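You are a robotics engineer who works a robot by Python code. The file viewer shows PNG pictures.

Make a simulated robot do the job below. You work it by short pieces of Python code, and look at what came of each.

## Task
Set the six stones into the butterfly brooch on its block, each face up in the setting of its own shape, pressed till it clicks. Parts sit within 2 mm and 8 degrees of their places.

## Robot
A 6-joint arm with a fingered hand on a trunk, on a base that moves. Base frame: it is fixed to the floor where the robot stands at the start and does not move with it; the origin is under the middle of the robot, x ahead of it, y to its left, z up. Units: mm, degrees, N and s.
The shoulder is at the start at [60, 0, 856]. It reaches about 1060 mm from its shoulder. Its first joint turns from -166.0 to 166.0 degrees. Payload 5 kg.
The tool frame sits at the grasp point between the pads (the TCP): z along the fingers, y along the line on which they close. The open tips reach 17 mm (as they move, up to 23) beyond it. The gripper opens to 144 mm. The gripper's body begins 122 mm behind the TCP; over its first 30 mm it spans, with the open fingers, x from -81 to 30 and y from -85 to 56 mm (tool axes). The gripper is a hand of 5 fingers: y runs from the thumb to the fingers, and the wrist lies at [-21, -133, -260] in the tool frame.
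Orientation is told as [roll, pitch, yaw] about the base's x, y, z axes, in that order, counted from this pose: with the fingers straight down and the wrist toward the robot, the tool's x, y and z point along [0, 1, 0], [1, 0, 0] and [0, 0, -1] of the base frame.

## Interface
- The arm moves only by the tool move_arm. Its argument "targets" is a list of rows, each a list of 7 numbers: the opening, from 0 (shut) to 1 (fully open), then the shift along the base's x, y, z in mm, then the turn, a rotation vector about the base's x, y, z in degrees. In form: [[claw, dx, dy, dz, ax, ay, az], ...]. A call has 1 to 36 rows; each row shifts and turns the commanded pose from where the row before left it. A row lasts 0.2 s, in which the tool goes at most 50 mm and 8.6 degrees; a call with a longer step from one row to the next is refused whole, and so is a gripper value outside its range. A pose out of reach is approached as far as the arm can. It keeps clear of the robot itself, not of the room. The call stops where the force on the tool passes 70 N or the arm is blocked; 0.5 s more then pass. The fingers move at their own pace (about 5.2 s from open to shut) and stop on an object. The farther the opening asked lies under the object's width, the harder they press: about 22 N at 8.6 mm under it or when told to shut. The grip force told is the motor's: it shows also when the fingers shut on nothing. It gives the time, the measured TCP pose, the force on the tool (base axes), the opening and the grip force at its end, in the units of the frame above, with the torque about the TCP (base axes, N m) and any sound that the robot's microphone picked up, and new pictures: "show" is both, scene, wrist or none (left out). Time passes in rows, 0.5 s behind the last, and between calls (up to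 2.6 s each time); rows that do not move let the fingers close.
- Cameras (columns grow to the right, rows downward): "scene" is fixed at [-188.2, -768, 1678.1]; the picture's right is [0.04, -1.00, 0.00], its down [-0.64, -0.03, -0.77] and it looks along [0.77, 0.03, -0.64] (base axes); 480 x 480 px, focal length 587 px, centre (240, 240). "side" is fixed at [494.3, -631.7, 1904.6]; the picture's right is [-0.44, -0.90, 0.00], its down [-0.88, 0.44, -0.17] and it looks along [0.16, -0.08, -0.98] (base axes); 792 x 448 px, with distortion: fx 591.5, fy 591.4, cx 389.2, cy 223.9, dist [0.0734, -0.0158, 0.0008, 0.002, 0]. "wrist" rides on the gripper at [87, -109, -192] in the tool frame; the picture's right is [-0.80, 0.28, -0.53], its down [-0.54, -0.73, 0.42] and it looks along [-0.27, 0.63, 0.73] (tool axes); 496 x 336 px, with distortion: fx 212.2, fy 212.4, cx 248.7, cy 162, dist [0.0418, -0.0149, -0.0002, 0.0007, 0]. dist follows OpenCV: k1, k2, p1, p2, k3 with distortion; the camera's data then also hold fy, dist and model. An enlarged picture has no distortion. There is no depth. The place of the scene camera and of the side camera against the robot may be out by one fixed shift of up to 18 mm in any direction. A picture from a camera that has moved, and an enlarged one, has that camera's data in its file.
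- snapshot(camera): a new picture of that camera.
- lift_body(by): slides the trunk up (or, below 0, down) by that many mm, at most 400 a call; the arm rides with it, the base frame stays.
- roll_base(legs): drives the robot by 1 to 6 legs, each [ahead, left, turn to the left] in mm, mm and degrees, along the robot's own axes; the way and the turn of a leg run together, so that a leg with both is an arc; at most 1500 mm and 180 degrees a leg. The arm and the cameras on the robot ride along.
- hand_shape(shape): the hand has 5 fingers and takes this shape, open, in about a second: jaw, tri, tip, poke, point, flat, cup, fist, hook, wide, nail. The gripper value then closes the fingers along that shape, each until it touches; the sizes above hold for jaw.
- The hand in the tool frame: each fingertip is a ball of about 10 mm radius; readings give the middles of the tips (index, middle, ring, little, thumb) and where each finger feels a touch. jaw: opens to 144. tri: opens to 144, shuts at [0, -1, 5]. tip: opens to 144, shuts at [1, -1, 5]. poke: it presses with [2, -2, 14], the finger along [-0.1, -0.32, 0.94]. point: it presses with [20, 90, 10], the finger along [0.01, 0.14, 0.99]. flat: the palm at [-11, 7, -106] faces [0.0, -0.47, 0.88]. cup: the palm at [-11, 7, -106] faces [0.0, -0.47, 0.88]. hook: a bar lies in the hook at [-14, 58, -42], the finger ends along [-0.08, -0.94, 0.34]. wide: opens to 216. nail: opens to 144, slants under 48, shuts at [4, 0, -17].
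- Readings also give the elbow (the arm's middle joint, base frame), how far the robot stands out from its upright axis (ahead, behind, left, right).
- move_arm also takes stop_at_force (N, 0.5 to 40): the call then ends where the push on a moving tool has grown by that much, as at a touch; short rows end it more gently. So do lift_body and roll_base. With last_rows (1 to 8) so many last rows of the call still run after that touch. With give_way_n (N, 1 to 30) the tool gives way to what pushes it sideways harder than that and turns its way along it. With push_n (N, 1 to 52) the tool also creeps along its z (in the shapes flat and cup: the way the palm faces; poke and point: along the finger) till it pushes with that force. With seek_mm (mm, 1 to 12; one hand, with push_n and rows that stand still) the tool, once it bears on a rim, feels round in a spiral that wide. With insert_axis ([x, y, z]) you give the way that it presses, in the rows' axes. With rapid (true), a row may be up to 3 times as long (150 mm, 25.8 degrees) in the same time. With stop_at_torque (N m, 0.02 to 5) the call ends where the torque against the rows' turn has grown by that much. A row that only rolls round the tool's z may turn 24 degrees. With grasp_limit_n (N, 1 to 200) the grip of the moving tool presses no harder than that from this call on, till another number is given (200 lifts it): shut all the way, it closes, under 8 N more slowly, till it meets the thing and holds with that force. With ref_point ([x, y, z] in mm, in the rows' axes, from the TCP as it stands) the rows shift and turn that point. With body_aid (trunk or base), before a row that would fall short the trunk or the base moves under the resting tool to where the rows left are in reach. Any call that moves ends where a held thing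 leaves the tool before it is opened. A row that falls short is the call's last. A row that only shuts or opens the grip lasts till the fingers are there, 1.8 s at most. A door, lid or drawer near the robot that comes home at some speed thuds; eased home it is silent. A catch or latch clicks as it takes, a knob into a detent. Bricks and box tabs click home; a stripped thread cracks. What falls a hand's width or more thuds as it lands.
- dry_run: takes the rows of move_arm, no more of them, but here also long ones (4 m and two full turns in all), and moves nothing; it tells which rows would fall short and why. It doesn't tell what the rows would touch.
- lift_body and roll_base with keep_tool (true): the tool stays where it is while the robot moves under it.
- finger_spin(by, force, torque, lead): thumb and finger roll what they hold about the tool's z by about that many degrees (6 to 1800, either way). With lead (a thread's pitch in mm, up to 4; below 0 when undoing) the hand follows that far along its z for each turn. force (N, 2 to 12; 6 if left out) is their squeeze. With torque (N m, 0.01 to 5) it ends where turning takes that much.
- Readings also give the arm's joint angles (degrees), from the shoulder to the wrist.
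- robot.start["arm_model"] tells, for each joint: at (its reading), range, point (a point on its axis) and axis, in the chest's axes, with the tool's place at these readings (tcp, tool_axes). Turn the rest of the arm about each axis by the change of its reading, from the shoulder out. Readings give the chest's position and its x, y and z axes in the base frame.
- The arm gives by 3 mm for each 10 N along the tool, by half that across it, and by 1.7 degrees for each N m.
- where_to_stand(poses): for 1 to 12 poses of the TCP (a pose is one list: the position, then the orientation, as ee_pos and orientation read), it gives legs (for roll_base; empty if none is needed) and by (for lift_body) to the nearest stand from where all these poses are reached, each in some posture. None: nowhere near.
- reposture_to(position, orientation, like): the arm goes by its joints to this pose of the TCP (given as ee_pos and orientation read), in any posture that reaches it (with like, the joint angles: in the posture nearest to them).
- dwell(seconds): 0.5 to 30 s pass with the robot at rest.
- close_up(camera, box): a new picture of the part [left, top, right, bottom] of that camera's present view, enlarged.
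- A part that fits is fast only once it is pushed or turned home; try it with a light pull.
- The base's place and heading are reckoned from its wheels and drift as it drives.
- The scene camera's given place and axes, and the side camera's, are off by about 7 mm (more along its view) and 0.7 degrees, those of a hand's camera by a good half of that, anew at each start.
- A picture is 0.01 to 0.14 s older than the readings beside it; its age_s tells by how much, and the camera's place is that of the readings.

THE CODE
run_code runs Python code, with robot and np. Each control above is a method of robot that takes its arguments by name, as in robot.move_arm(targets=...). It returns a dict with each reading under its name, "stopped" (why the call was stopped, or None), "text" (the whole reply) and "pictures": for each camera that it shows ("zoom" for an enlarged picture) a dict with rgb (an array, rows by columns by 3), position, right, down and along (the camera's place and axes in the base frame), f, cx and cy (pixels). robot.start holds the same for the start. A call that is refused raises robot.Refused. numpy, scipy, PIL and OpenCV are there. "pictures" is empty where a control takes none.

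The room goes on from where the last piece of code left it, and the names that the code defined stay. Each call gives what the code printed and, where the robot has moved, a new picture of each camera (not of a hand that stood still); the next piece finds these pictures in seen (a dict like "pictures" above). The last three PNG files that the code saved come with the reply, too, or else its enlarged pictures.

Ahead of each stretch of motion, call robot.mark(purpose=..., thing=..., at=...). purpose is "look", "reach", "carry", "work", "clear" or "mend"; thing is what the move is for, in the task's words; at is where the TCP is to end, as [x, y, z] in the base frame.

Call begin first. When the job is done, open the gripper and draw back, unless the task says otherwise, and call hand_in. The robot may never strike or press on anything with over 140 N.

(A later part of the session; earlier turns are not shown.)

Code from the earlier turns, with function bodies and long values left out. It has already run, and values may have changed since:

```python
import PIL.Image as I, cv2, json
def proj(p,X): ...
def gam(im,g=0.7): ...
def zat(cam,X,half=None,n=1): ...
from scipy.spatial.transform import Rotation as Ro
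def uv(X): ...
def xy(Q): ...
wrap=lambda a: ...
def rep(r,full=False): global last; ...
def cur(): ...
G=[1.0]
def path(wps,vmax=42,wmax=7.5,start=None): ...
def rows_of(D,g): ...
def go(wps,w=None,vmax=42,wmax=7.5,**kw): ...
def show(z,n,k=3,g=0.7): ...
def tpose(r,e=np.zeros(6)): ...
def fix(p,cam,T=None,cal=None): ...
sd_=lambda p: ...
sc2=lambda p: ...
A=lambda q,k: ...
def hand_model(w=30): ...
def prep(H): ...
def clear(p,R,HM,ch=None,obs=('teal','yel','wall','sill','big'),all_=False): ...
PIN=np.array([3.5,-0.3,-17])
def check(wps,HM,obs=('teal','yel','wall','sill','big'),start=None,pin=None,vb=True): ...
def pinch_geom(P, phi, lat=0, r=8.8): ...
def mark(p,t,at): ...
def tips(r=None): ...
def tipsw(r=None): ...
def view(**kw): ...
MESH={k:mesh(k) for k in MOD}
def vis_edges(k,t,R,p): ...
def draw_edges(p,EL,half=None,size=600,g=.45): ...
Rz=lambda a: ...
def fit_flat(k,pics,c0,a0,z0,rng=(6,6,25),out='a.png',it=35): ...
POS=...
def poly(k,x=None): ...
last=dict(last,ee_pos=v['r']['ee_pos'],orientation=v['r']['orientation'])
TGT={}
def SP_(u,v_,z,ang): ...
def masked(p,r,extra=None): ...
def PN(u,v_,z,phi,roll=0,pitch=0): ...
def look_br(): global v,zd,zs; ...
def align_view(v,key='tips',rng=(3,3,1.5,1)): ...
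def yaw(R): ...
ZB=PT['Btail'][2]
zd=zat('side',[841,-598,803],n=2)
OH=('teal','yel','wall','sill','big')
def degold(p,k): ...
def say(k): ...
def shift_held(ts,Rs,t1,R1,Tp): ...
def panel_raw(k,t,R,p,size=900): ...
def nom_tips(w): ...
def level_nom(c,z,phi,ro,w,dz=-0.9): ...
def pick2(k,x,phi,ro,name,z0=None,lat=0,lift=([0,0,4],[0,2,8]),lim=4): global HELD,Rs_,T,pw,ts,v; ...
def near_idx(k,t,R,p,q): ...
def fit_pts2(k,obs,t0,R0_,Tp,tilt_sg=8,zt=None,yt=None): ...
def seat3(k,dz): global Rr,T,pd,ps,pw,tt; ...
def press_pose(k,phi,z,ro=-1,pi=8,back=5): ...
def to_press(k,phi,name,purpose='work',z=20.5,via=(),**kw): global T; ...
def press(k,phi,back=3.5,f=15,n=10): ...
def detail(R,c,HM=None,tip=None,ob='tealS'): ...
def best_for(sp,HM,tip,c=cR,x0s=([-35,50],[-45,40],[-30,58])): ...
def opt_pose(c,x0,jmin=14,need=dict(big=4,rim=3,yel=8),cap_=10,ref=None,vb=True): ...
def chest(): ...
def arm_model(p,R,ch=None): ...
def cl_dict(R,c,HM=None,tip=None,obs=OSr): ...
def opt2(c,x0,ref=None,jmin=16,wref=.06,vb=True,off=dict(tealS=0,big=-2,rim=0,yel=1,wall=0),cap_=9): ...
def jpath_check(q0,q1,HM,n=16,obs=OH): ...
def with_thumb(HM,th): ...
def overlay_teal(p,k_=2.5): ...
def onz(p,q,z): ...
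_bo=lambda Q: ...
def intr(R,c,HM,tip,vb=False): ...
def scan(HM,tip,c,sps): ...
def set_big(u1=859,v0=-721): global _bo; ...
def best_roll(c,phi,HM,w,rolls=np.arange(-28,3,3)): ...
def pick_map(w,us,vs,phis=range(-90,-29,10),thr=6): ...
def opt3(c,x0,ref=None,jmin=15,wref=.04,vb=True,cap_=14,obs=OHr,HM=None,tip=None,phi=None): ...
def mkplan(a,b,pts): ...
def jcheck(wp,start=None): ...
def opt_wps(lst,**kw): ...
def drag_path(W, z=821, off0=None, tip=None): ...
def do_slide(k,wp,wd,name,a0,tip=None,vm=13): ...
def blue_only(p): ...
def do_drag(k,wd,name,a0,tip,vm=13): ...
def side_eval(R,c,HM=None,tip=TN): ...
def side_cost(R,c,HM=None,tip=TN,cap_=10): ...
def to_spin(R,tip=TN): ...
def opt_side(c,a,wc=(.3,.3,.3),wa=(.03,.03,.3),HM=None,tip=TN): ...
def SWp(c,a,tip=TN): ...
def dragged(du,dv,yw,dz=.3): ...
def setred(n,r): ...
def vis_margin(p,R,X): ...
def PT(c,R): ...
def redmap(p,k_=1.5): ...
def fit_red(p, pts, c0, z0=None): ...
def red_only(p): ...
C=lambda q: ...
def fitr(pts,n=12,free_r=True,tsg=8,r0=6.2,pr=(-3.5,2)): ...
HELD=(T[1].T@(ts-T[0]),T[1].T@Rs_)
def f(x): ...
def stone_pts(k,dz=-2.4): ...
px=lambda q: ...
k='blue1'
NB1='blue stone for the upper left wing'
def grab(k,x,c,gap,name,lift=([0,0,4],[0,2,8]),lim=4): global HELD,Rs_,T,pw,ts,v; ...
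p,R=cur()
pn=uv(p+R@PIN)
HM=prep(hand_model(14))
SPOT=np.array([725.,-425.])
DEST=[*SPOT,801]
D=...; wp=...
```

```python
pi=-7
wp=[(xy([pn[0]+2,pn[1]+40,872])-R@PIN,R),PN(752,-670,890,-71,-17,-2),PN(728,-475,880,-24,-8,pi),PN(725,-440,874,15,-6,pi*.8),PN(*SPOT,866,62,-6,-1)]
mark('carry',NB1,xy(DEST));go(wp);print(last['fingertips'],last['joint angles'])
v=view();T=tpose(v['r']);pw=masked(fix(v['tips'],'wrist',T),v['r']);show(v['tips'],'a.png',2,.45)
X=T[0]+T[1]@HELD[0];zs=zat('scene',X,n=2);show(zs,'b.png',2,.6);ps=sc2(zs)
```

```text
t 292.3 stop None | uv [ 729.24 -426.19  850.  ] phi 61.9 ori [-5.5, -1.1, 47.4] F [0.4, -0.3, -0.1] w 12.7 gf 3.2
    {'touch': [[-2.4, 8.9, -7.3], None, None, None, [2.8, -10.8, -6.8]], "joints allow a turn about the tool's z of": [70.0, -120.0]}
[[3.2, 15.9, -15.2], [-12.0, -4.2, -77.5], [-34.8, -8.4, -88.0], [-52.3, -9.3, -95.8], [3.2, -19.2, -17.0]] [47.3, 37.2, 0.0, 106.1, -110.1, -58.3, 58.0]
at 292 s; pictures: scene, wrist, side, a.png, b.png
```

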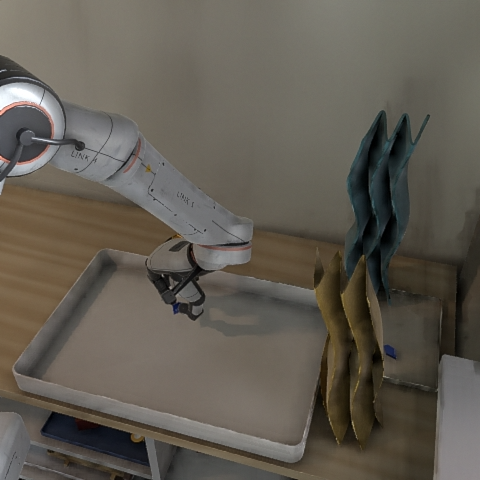

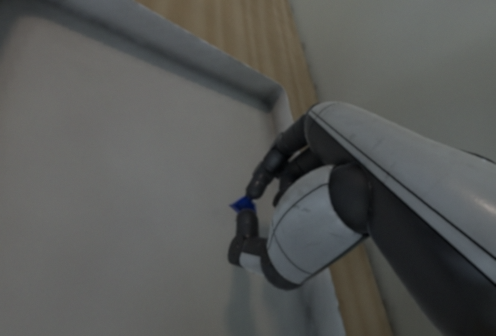

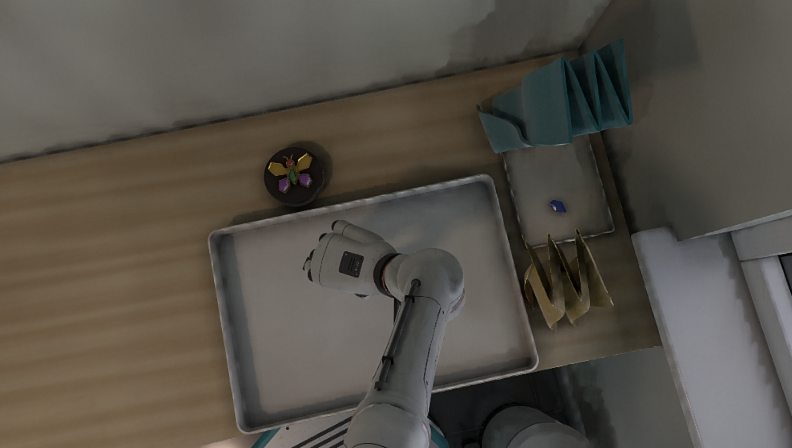

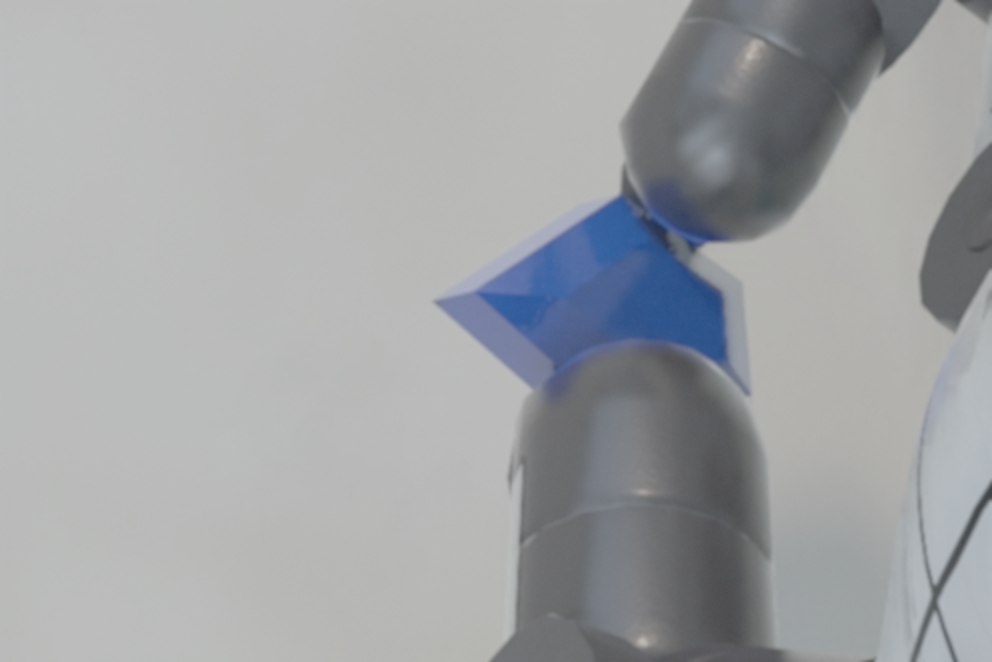

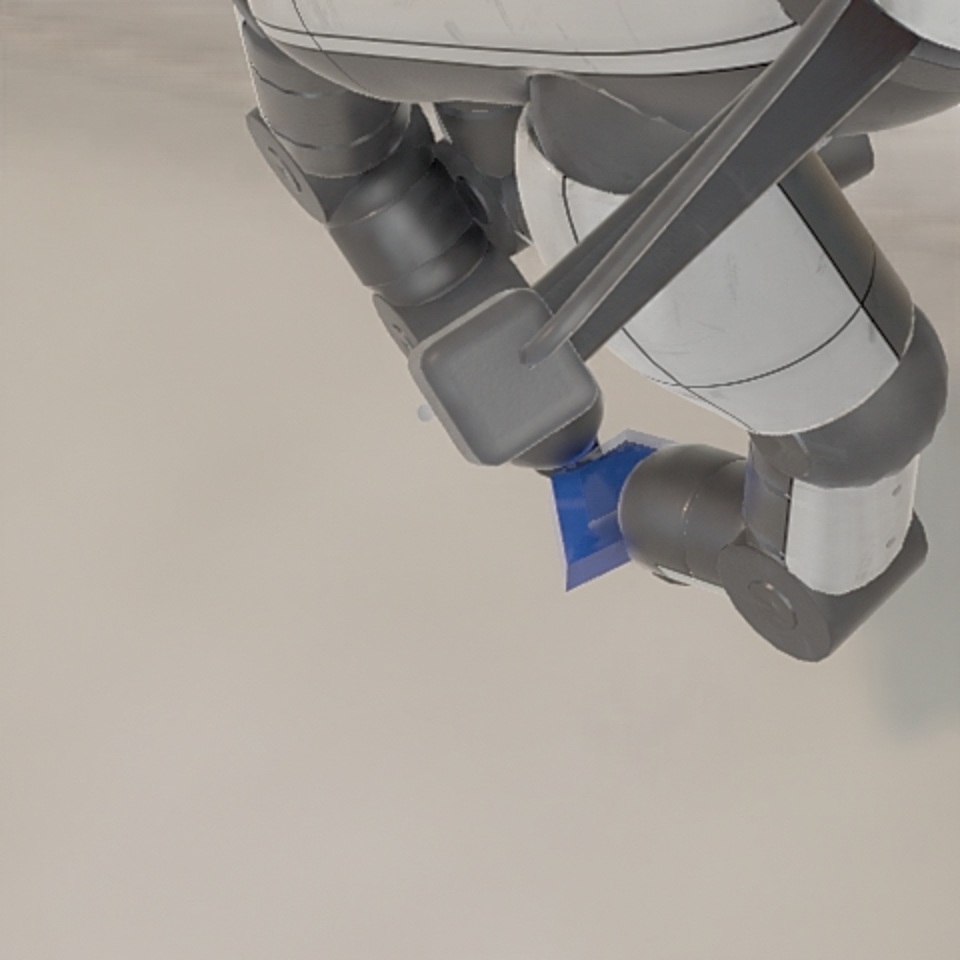

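```python
obs=[(pw,i,A(q,2),1) for i,q in((0,(433,302)),(5,(476,291)),(4,(583,203)),(9,(622,194)),(8,(741,281)),(7,(751,396)),(10,(555,297)),(13,(722,292)),(12,(726,360)))]
ts,Rs_=fit_pts2(k,obs,T[0]+T[1]@HELD[0],Rz(yaw(T[1]@HELD[1])),T,zt=(-3,1.5),yt=(-1.2,1))
HELD=(T[1].T@(ts-T[0]),T[1].T@Rs_);print(uv(ts),yaw(Rs_),'up',uv(Rs_[:,2]),HELD[0],(MESH[k][0][:5]@Rs_.T+ts)[:,2],tipsw())
I.fromarray(np.hstack([draw_edges(p,[vis_edges(k,ts,Rs_,p)]) for p in(pw,ps)])).save('c.png')
```

```text
res [ 0.3 -1.1 -1.5  0.4 -0.6  0.6 -0.5  0.5  1.6  0.7 -0.2 -1.1  2.1  0.3 -0.6 -0.3 -0.7 -0.1  0.8  0.7 -0.5 -0.6 -0. ]
[ 723.26 -424.68  852.78] 152.7602552477365 up [ 0.09 -0.11  0.99] [ 6.69 -1.23 -3.93] [854.63 851.86 850.74 851.9  854.11] [array([ 732.5 , -410.23,  865.13]), array([ 715.8 , -441.14,  866.24])]
at 292 s; pictures: c.png
```

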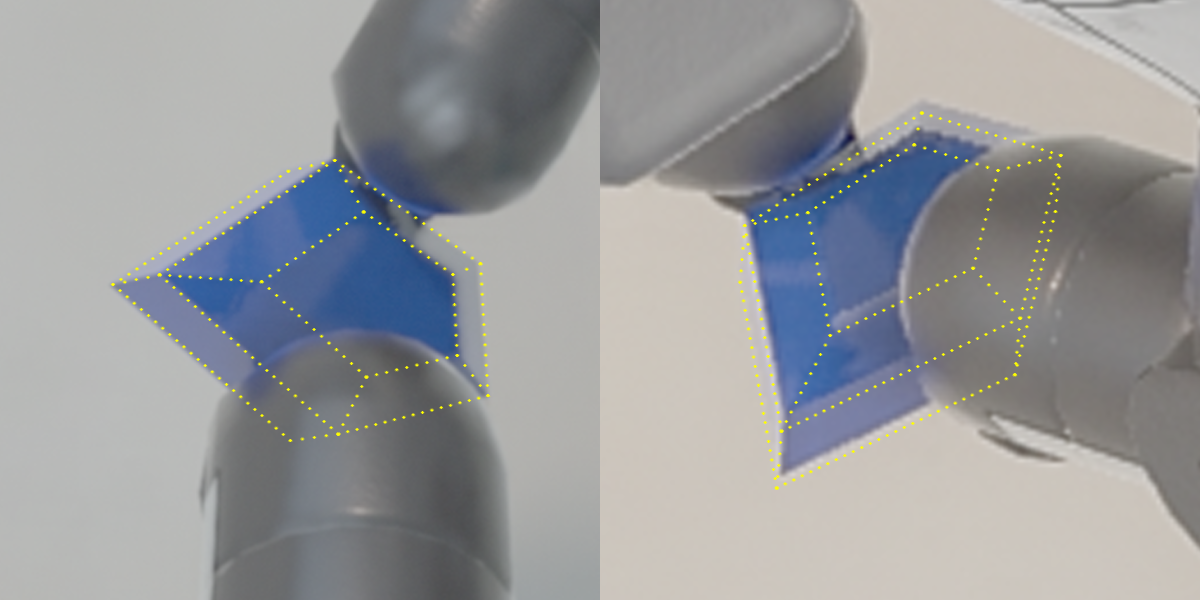

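```python
Rl=Ro.from_rotvec(.7*np.cross(Rs_[:,2],[0,0,1])).as_matrix();Rn=Rz(6)@Rl@T[1]
P,Rr,D=path([(xy([*uv(ts)[:2],810])-Rn@HELD[0],Rn)],5,3,start=T)
rep(robot.move_arm(targets=rows_of(D,0)+[[0,0,0,-1.5,0,0,0]]*8,stop_at_force=2.5));print(tipsw())
v=view();T=tpose(v['r']);pw=masked(fix(v['tips'],'wrist',T),v['r']);show(v['tips'],'a.png',2,.45)
X=T[0]+T[1]@HELD[0];print(uv(X));zs=zat('scene',X,n=2);show(zs,'b.png',2,.6);ps=sc2(zs)
```

```text
t 296.1 stop stopped in row 16: the force on the tool changed by as much as was asked; the commanded pose now lies on the row's line, as far along as the tool got | uv [ 730.08 -425.45  802.1 ] phi 67.8 ori [-10.7, 1.2, 53.3] F [-0.3, -1.6, 0.8] w 12.7 gf 2.6
    {'touch': [[-2.5, 9.1, -8.1], None, None, None, [2.4, -11.2, -6.9]], "joints allow a turn about the tool's z of": [200.0, -100.0], 'stopped in row 16': "the force on the tool changed by as much as was asked; the commanded pose now lies on the row's line, as far along as the tool got"}
[array([ 730.68, -408.2 ,  816.11]), array([ 717.12, -440.53,  818.61])]
[ 722.54 -424.13  804.26]
at 296 s; pictures: scene, wrist, side, a.png, b.png
```

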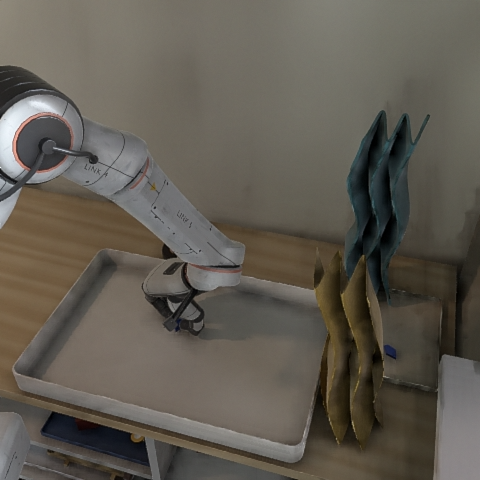

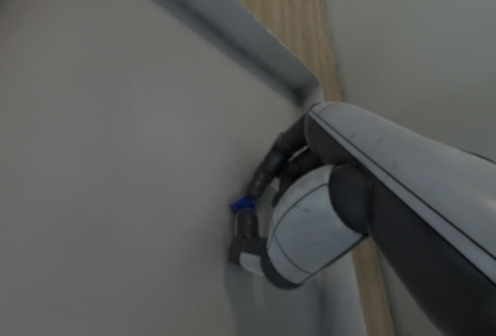

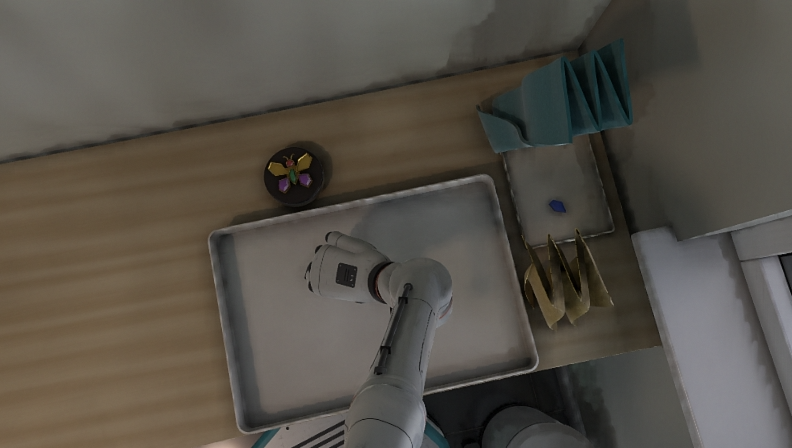

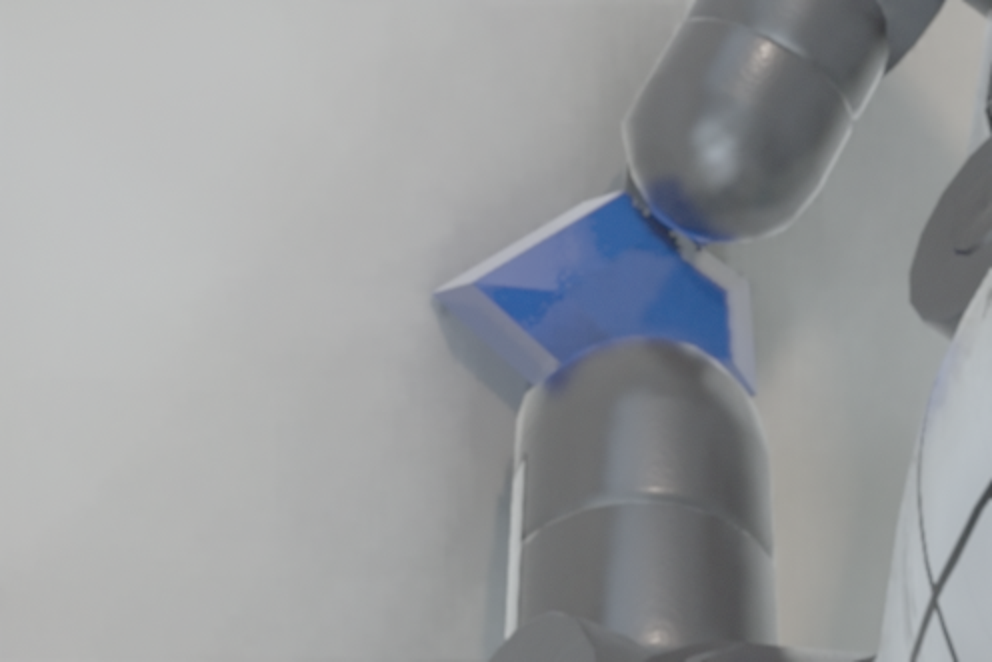

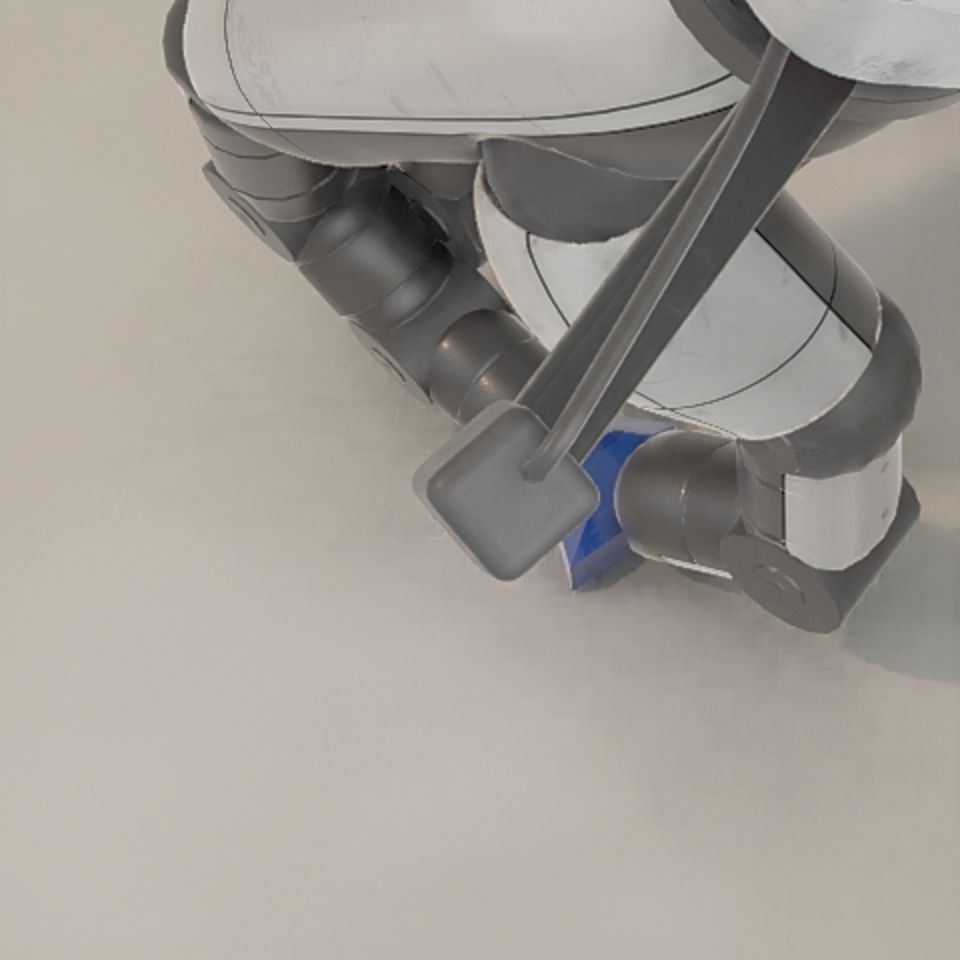

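```python
ZT=804.0;W=26
POS[k]=np.array([*uv(X)[:2],yaw(T[1]@HELD[1])]);phi=wrap(POS[k][2]+129);ro=-5;print(POS[k],phi)
c,gap,ang=pinch_geom(poly(k),phi,1);print(gap,ang);hov=level_nom(c,ZT+23,phi,ro,W)
p,R=cur()
wp=[(p+[0,0,11],R),PN(*c,834,20,-7,-4),PN(*c,833,-25,-6,-4),hov]
J=jcheck(wp);P,Rr,D=path(wp);rows=[[W/144,0,0,0,0,0,0]]+rows_of(D,W/144);dr=robot.dry_run(targets=rows)['text'];print(dr,D[:3].round(1))
if dr.startswith('every'):
    mark('reach',NB1,hov[0]-[0,0,11]);G[0]=W/144
    rep(robot.move_arm(targets=rows));print(last['fingertips'],tipsw())
    v=view();show(v['tips'],'a.png',2,.45)
    x=fit_flat(k,[masked(fix(v['tips'],'wrist',tpose(v['r'])),v['r'])],POS[k][:2],POS[k][2],ZT,(5,5,8),out='c.png')
```

```text
[ 722.54 -424.13  158.64] -72.35632829504084
17.350000000002378 [[-0.1, 1.0, 5.2, 12.0], [-0.7, 3.0, 17.6, 0.0]]
min |j5| 26 j4 -108.0 122.0 j6 -39.0 45.0 max step [1. 1. 2. 8. 2. 4.] end [ 18.  36. 117. 122. -46. -39.]
every row is in reach
fingertips at the last pose, as now bent (base frame): [[595.0, -608.0, 827.0], [584.0, -586.0, 889.0], [562.0, -583.0, 900.0], [546.0, -582.0, 910.0], [593.0, -573.0, 827.0]] [[-0.  -0.  11.1  0.  -0.  -0. ]
 [-0.1 -0.   1.1  0.2 -0.  -1.1]
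 [-0.3 -0.1  1.1  0.7 -0.1 -3.7]]
t 303.2 stop None | uv [ 719.09 -425.71  811.6 ] phi -72.6 ori [-5.5, -1.3, -87.1] F [0.2, 0.2, 0.0] w 25.9 gf 0.0
    {"joints allow a turn about the tool's z of": [40.0, -40.0]}
[[2.9, 23.9, -15.5], [-13.0, -4.9, -68.3], [-34.2, -10.9, -77.5], [-51.0, -11.0, -88.2], [2.5, -23.4, -16.9]] [array([ 730.31, -446.88,  827.29]), array([ 715.91, -401.8 ,  827.65])]
blue1 uv,angle [ 725.89 -423.75  158.08] score 0.33
at 303 s; pictures: scene, wrist, side, a.png, c.png
```

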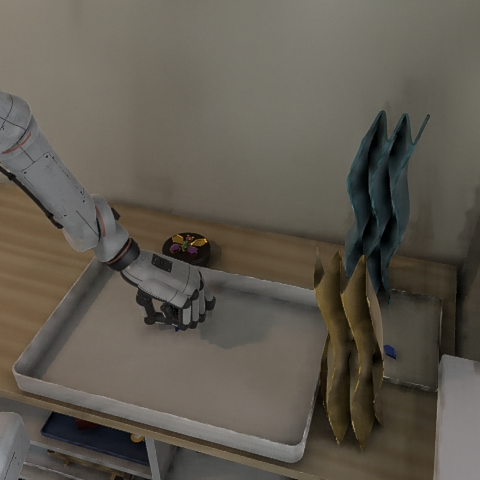

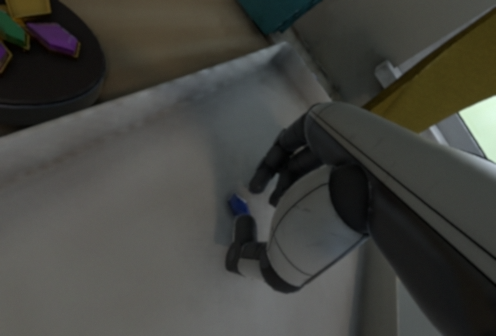

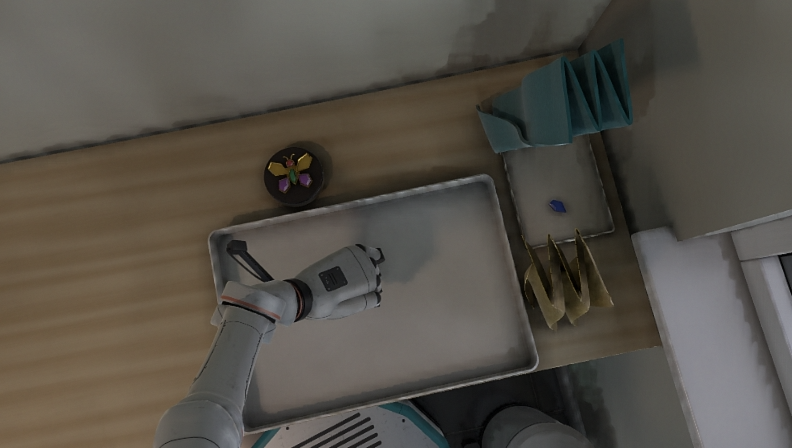

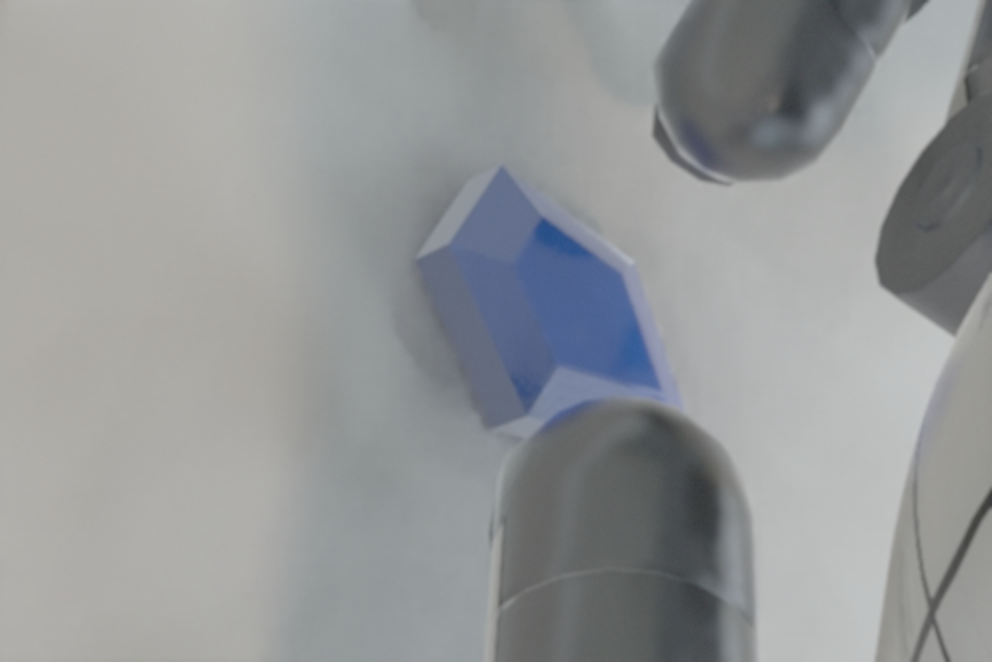

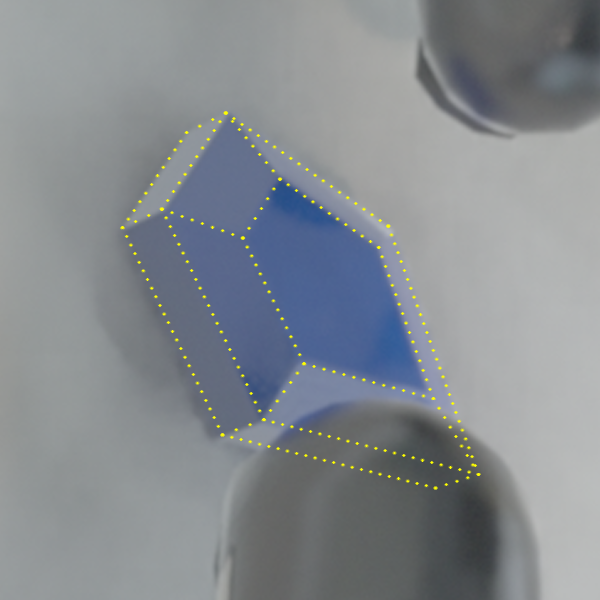

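```python
T=tpose(v['r']);pw=fix(v['tips'],'wrist',T);im=cv2.resize(gam(pw['rgb'],.45),None,fx=2,fy=2,interpolation=cv2.INTER_CUBIC)
for t in tips():
    X_=T[0]+T[1]@t;q=proj(pw,X_)[0]*2+.5;rr=2*pw['f']*10.2/np.linalg.norm(X_-pw['position']);cv2.circle(im,tuple(int(a) for a in q),int(rr),(255,255,0),1);cv2.circle(im,tuple(int(a) for a in q),2,(255,255,0),-1)
I.fromarray(im).save('a.png')
for q in((655,135),(728,184)):
    X_=xy(onz(pw,A(q,2),tipsw()[0][2]-9.5));print(T[1].T@(X_-T[0]))
zs=zat('scene',xy([*x[:2],ZT]),n=2);ps=sc2(zs);I.fromarray(draw_edges(ps,[vis_edges(k,xy([*x[:2],ZT]),Rz(x[2]),ps)],half=150,size=900)).save('b.png')
```

```text
[ 8.59 18.08 -7.1 ]
[-1.09 18.39 -6.15]
at 303 s; pictures: a.png, b.png
```

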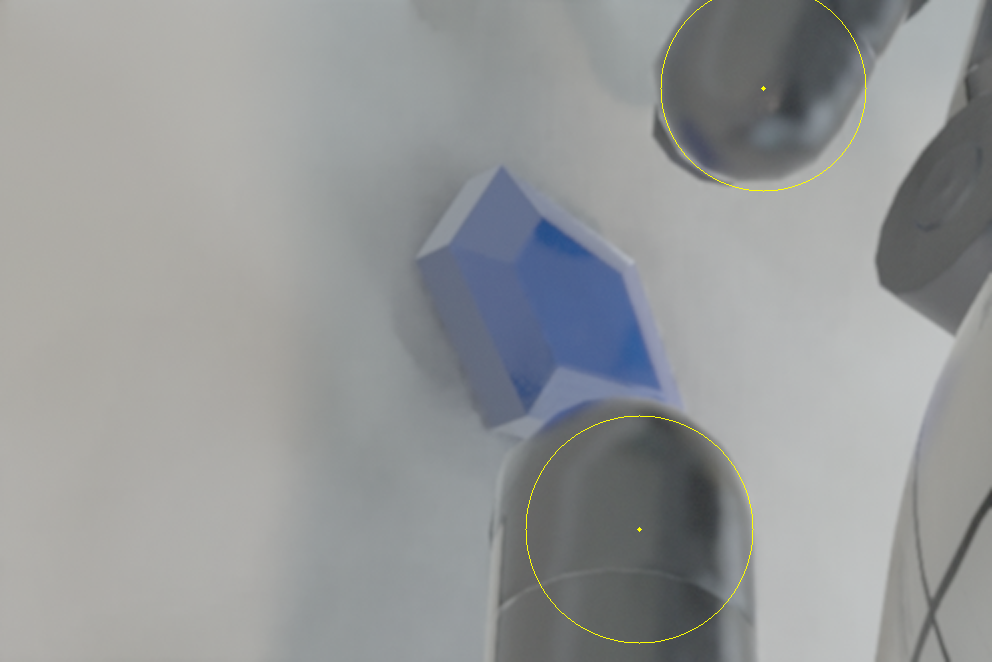

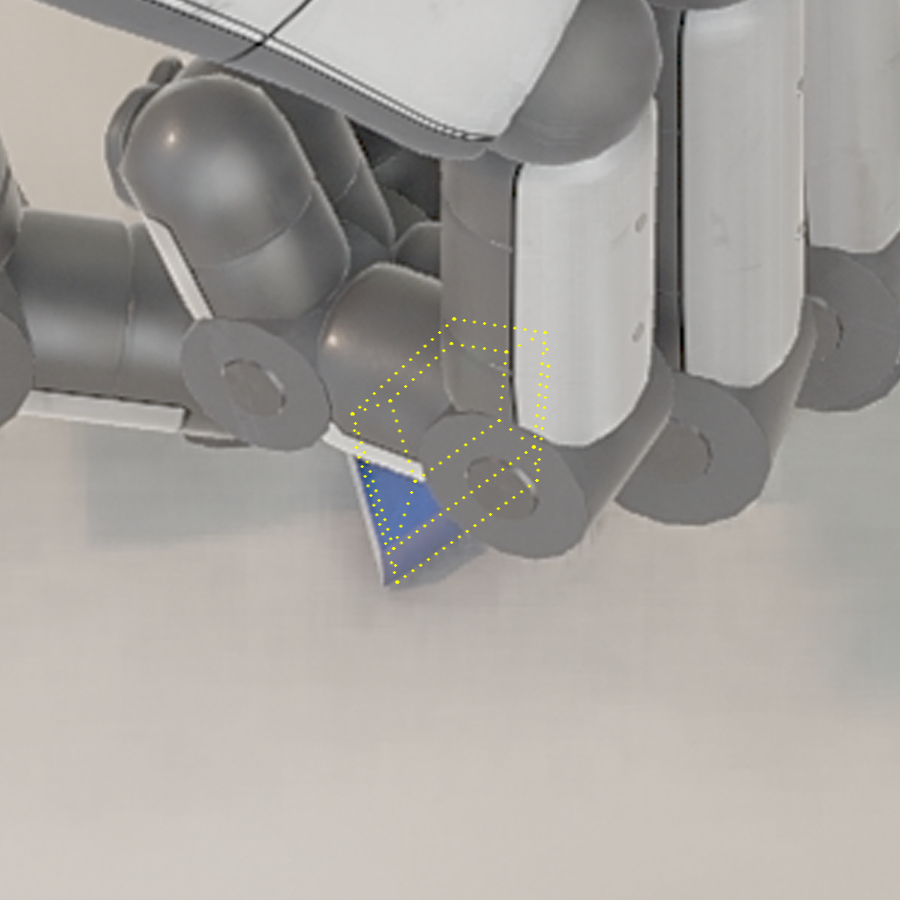

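```python
DEST=[*TGT[k][:2],828];phi=wrap(x[2]+129)
pick2(k,x,phi,ro,NB1,z0=ZT,lat=.5,lift=([0,0,4],[0,0,8]))
```

```text
t 305.8 stop stopped in row 10: the force on the tool changed by as much as was asked; the commanded pose now lies on the row's line, as far along as the tool got | uv [ 721.44 -424.38  798.8 ] phi -73.4 ori [-4.7, -0.7, -87.9] F [0.5, 0.1, 1.2] w 26.6 gf 0.1
    {'touch': [[8.7, 17.9, -5.1], None, None, None, None], "joints allow a turn about the tool's z of": [40.0, -40.0], 'stopped in row 10': "the force on the tool changed by as much as was asked; the commanded pose now lies on the row's line, as far along as the tool got"}
[array([ 732.2 , -445.92,  814.3 ]), array([ 718.12, -399.89,  816.85])]
t 307.1 stop None | uv [ 721.34 -424.41  798.9 ] phi -73.4 ori [-4.7, -0.7, -87.9] F [0.7, -0.1, 1.9] w 14.5 gf 3.9
    {'mean force': [0.36, -0.58, 1.22], 'touch': [[4.1, 8.8, -11.0], None, None, None, [3.2, -12.1, -10.7]], "joints allow a turn about the tool's z of": [40.0, -40.0]}
[[4.1, 16.6, -15.8], [-11.9, -4.5, -73.5], [-35.3, -10.6, -84.0], [-51.1, -11.2, -94.2], [3.0, -20.1, -18.1]] expected gap 17.4
t 307.9 stop None | uv [ 720.9  -423.49  811.8 ] phi -73.4 ori [-4.6, -0.7, -87.9] F [-0.3, 0.0, -0.1] w 13.6 gf 4.2
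    {'touch': [[4.2, 9.1, -11.6], None, None, None, [3.1, -12.1, -8.3]], "joints allow a turn about the tool's z of": [40.0, -40.0]}
held blue1 [-0.42  0.18 -1.13] score 0.31
held blue1 [-0.37  1.08 -0.96  6.51  2.08] score 0.28
HELD [ 3.65 -1.4  -5.32]
at 308 s; pictures: scene, wrist, side, b.png, a.png
```

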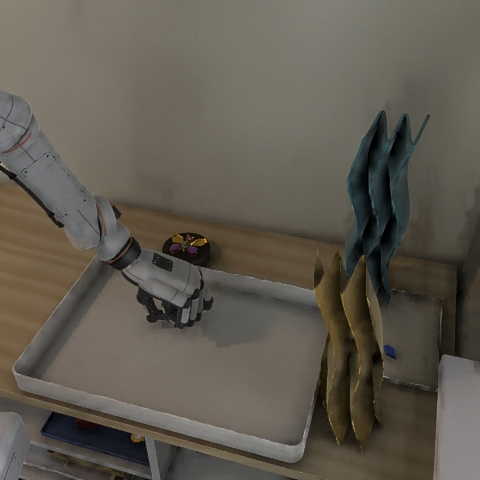

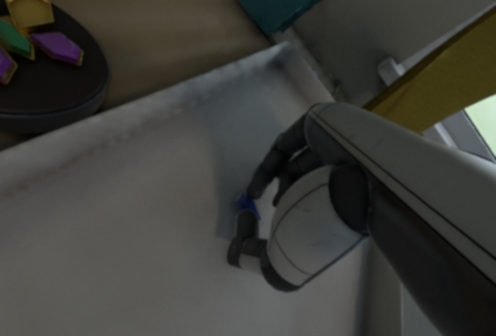

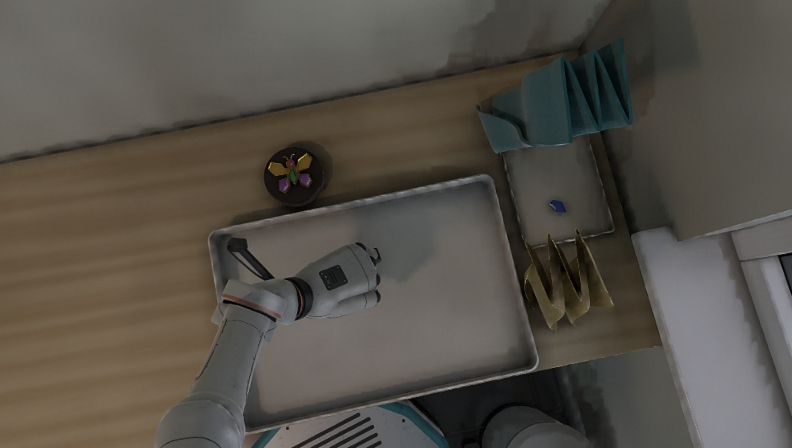

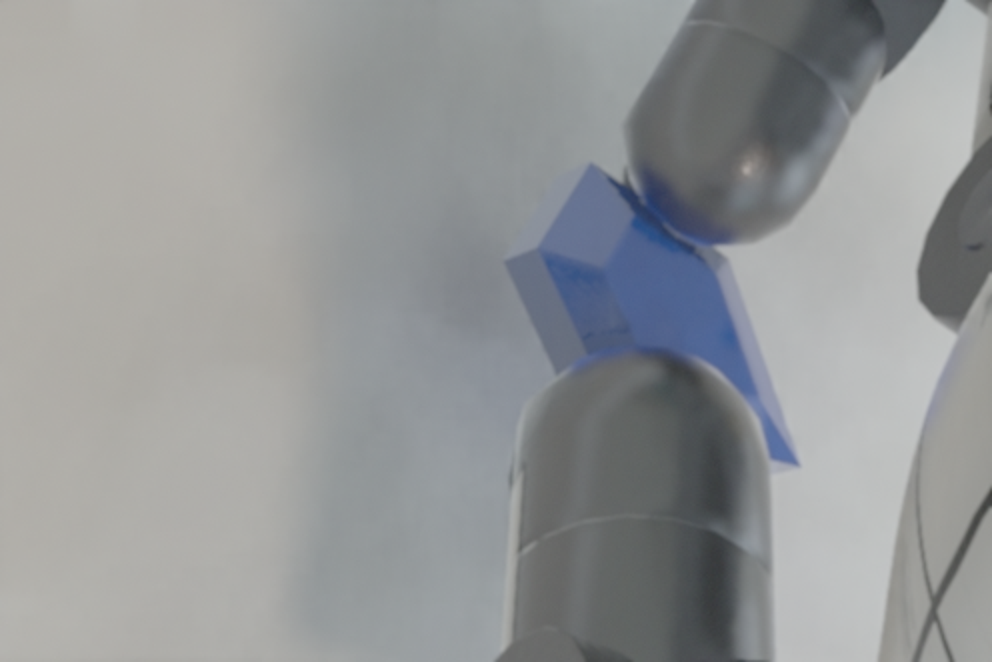

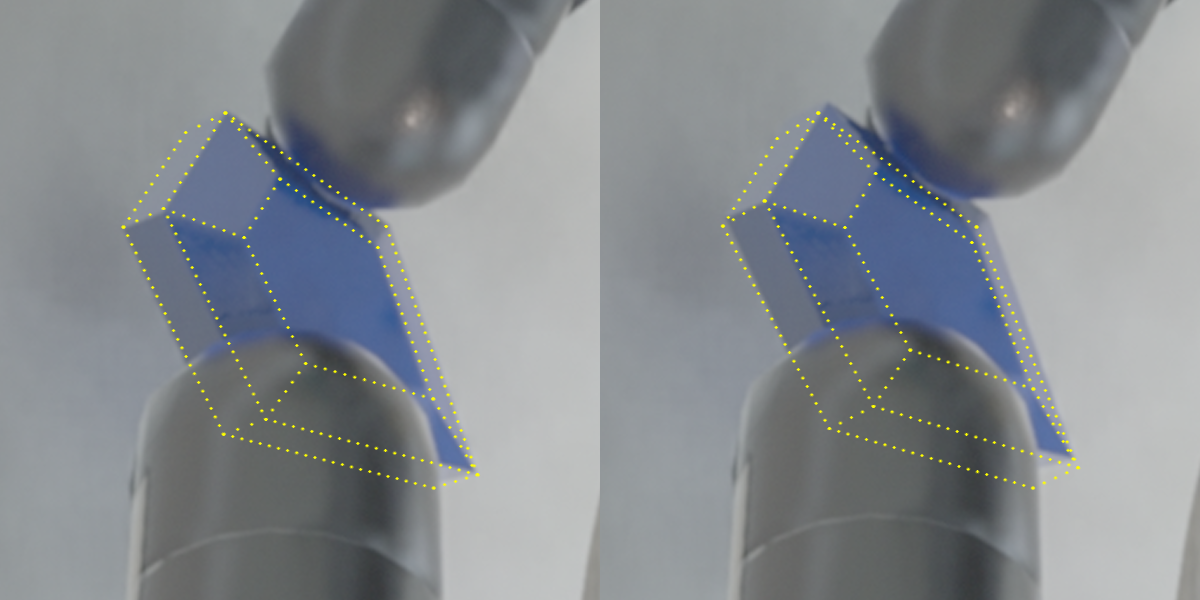

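```python
tg=TGT[k];HM=prep(hand_model(14));fin=SP_(*tg[:2],ZB+10,tg[2]);p,R=cur();pn=uv(p+R@PIN)
yv=uv(fin[1][:,1]);print('place phi',np.degrees(np.arctan2(yv[1],yv[0])))
wp=[PN(765,-410,868,-64,-5,-1),PN(880,-360,882,-38,-5,-1),fin]
P,Rr,D=path(wp,10,2.5)
S,lab=HM
for a,b in list(zip(P,Rr))[::2]:
    Q=uv(a+S[:,:3]@b.T);d=np.hypot(np.maximum(abs(Q[:,0]-853)-8,0),np.maximum(Q[:,2]-847.5,0))-S[:,3];print(uv(a+b@PIN).round(),round(d.min(),1),lab[d.argmin()],end='; ')
print();check(wp,HM,obs=('wall','teal'),pin=PIN);J=jcheck(wp);P,Rr,D=path(wp);dr=robot.dry_run(targets=rows_of(D,0))['text'];print(len(D),dr)
a,b=SP_(*tg[:2],ZB-1,tg[2]);print(clear(a,b,HM,obs=OH,all_=True))
```

```text
place phi -19.818939120110343
[ 725. -422.  828.] 87.6 index; [ 733. -420.  839.] 81.6 index; [ 746. -416.  855.] 72.8 index; [ 760. -412.  866.] 62.3 index; [ 775. -406.  871.] 49.6 index; [ 792. -400.  874.] 38.4 index; [ 809. -392.  877.] 28.7 index; [ 828. -383.  879.] 22.0 index; [ 846. -375.  881.] 23.0 index; [ 864. -367.  882.] 24.9 thumb; [ 882. -359.  882.] 25.9 thumb; [ 899. -353.  879.] 27.1 thumb; [ 915. -346.  873.] 24.6 thumb; [ 932. -340.  864.] 24.3 thumb; [ 947. -334.  855.] 29.9 thumb; 
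    (66.0, 'wall:index', array([ 950., -333.,  853.]))
    (246.9, 'teal:index', array([ 725., -422.,  828.]))
min |j5| 19 j4 120.0 124.0 j6 -105.0 -39.0 max step [0. 2. 3. 2. 3. 6.] end [  17.   47.   89.  124.  -19. -105.]
9 every row is in reach
fingertips at the last pose, as now bent (base frame): [[851.0, -570.0, 852.0], [828.0, -568.0, 915.0], [811.0, -584.0, 927.0], [802.0, -596.0, 936.0], [821.0, -551.0, 854.0]]
[(30.8, 'big:thumb'), (66.0, 'wall:index'), (243.5, 'yel:palm'), (291.1, 'teal:palm'), (553.3, 'sill:rest')]
at 308 s; pictures: scene, wrist, side
```

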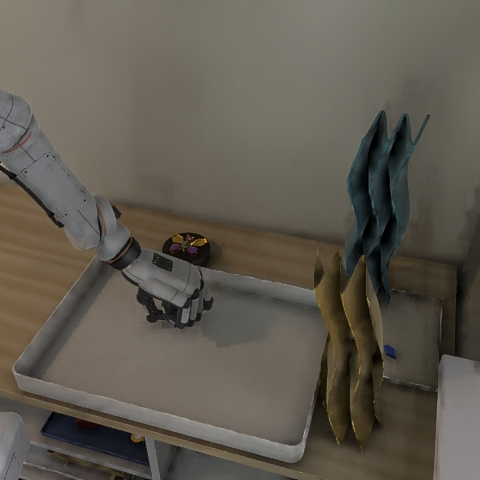

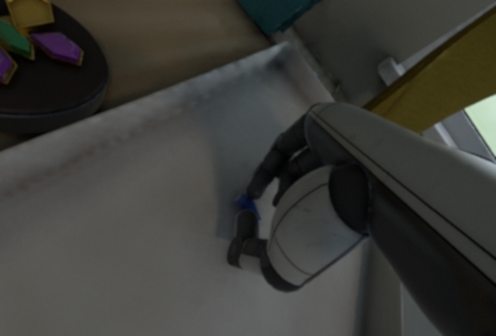

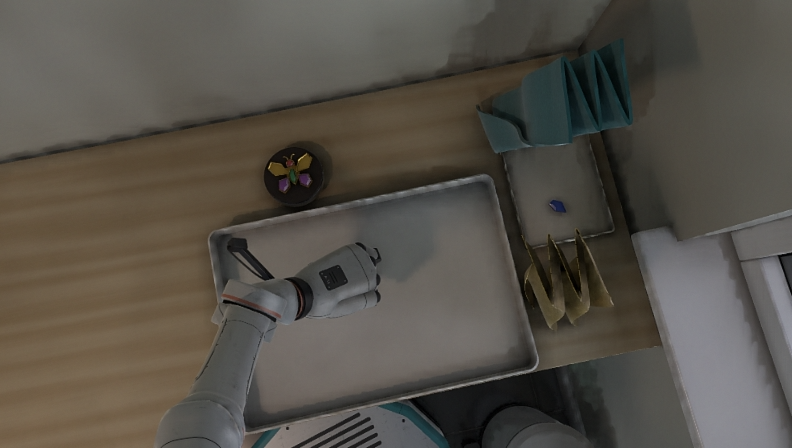

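```python
go(wp,vmax=36);print(last['fingertips'])
look_br();imb=align_view(v);T=tpose(v['ra']);pw=masked(fix(v['tips'],'wrist',T),v['ra']);ps=masked(sc2(zs),v['ra']);pd=masked(sd_(zd),v['ra'])
ts,Rs_=T[0]+T[1]@HELD[0],T[1]@HELD[1];say(k)
I.fromarray(np.hstack([draw_edges(p,[vis_edges(k,ts,Rs_,p)]) for p in(pw,ps)]+[imb])).save('c.png')
```

```text
t 310.1 stop None | uv [ 950.34 -339.78  837.2 ] phi -19.8 ori [-5.1, -0.2, -34.3] F [1.3, 0.4, -0.6] w 13.6 gf 3.6
    {'touch': [[4.0, 9.6, -11.4], None, None, None, [3.1, -12.0, -9.2]], "joints allow a turn about the tool's z of": [70.0, 0.0]}
[[4.1, 16.6, -15.8], [-11.5, -4.5, -78.6], [-36.0, -8.7, -87.5], [-52.1, -8.9, -96.2], [3.0, -20.1, -18.1]]
brooch seen off by [-0.1   0.89  0.58] score 0.17
stone [ 1.49 -2.31  9.48] yaw err -0.6 up [0.01 0.01 1.  ] in tool [ 3.65 -1.4  -5.32] 
corner heights [9.69 9.45 9.28 9.34 9.55] tips [array([ 967.64, -340.84,   19.95]), array([ 932.92, -328.89,   22.2 ])]
at 310 s; pictures: scene, wrist, side, a.png, b.png, c.png
```

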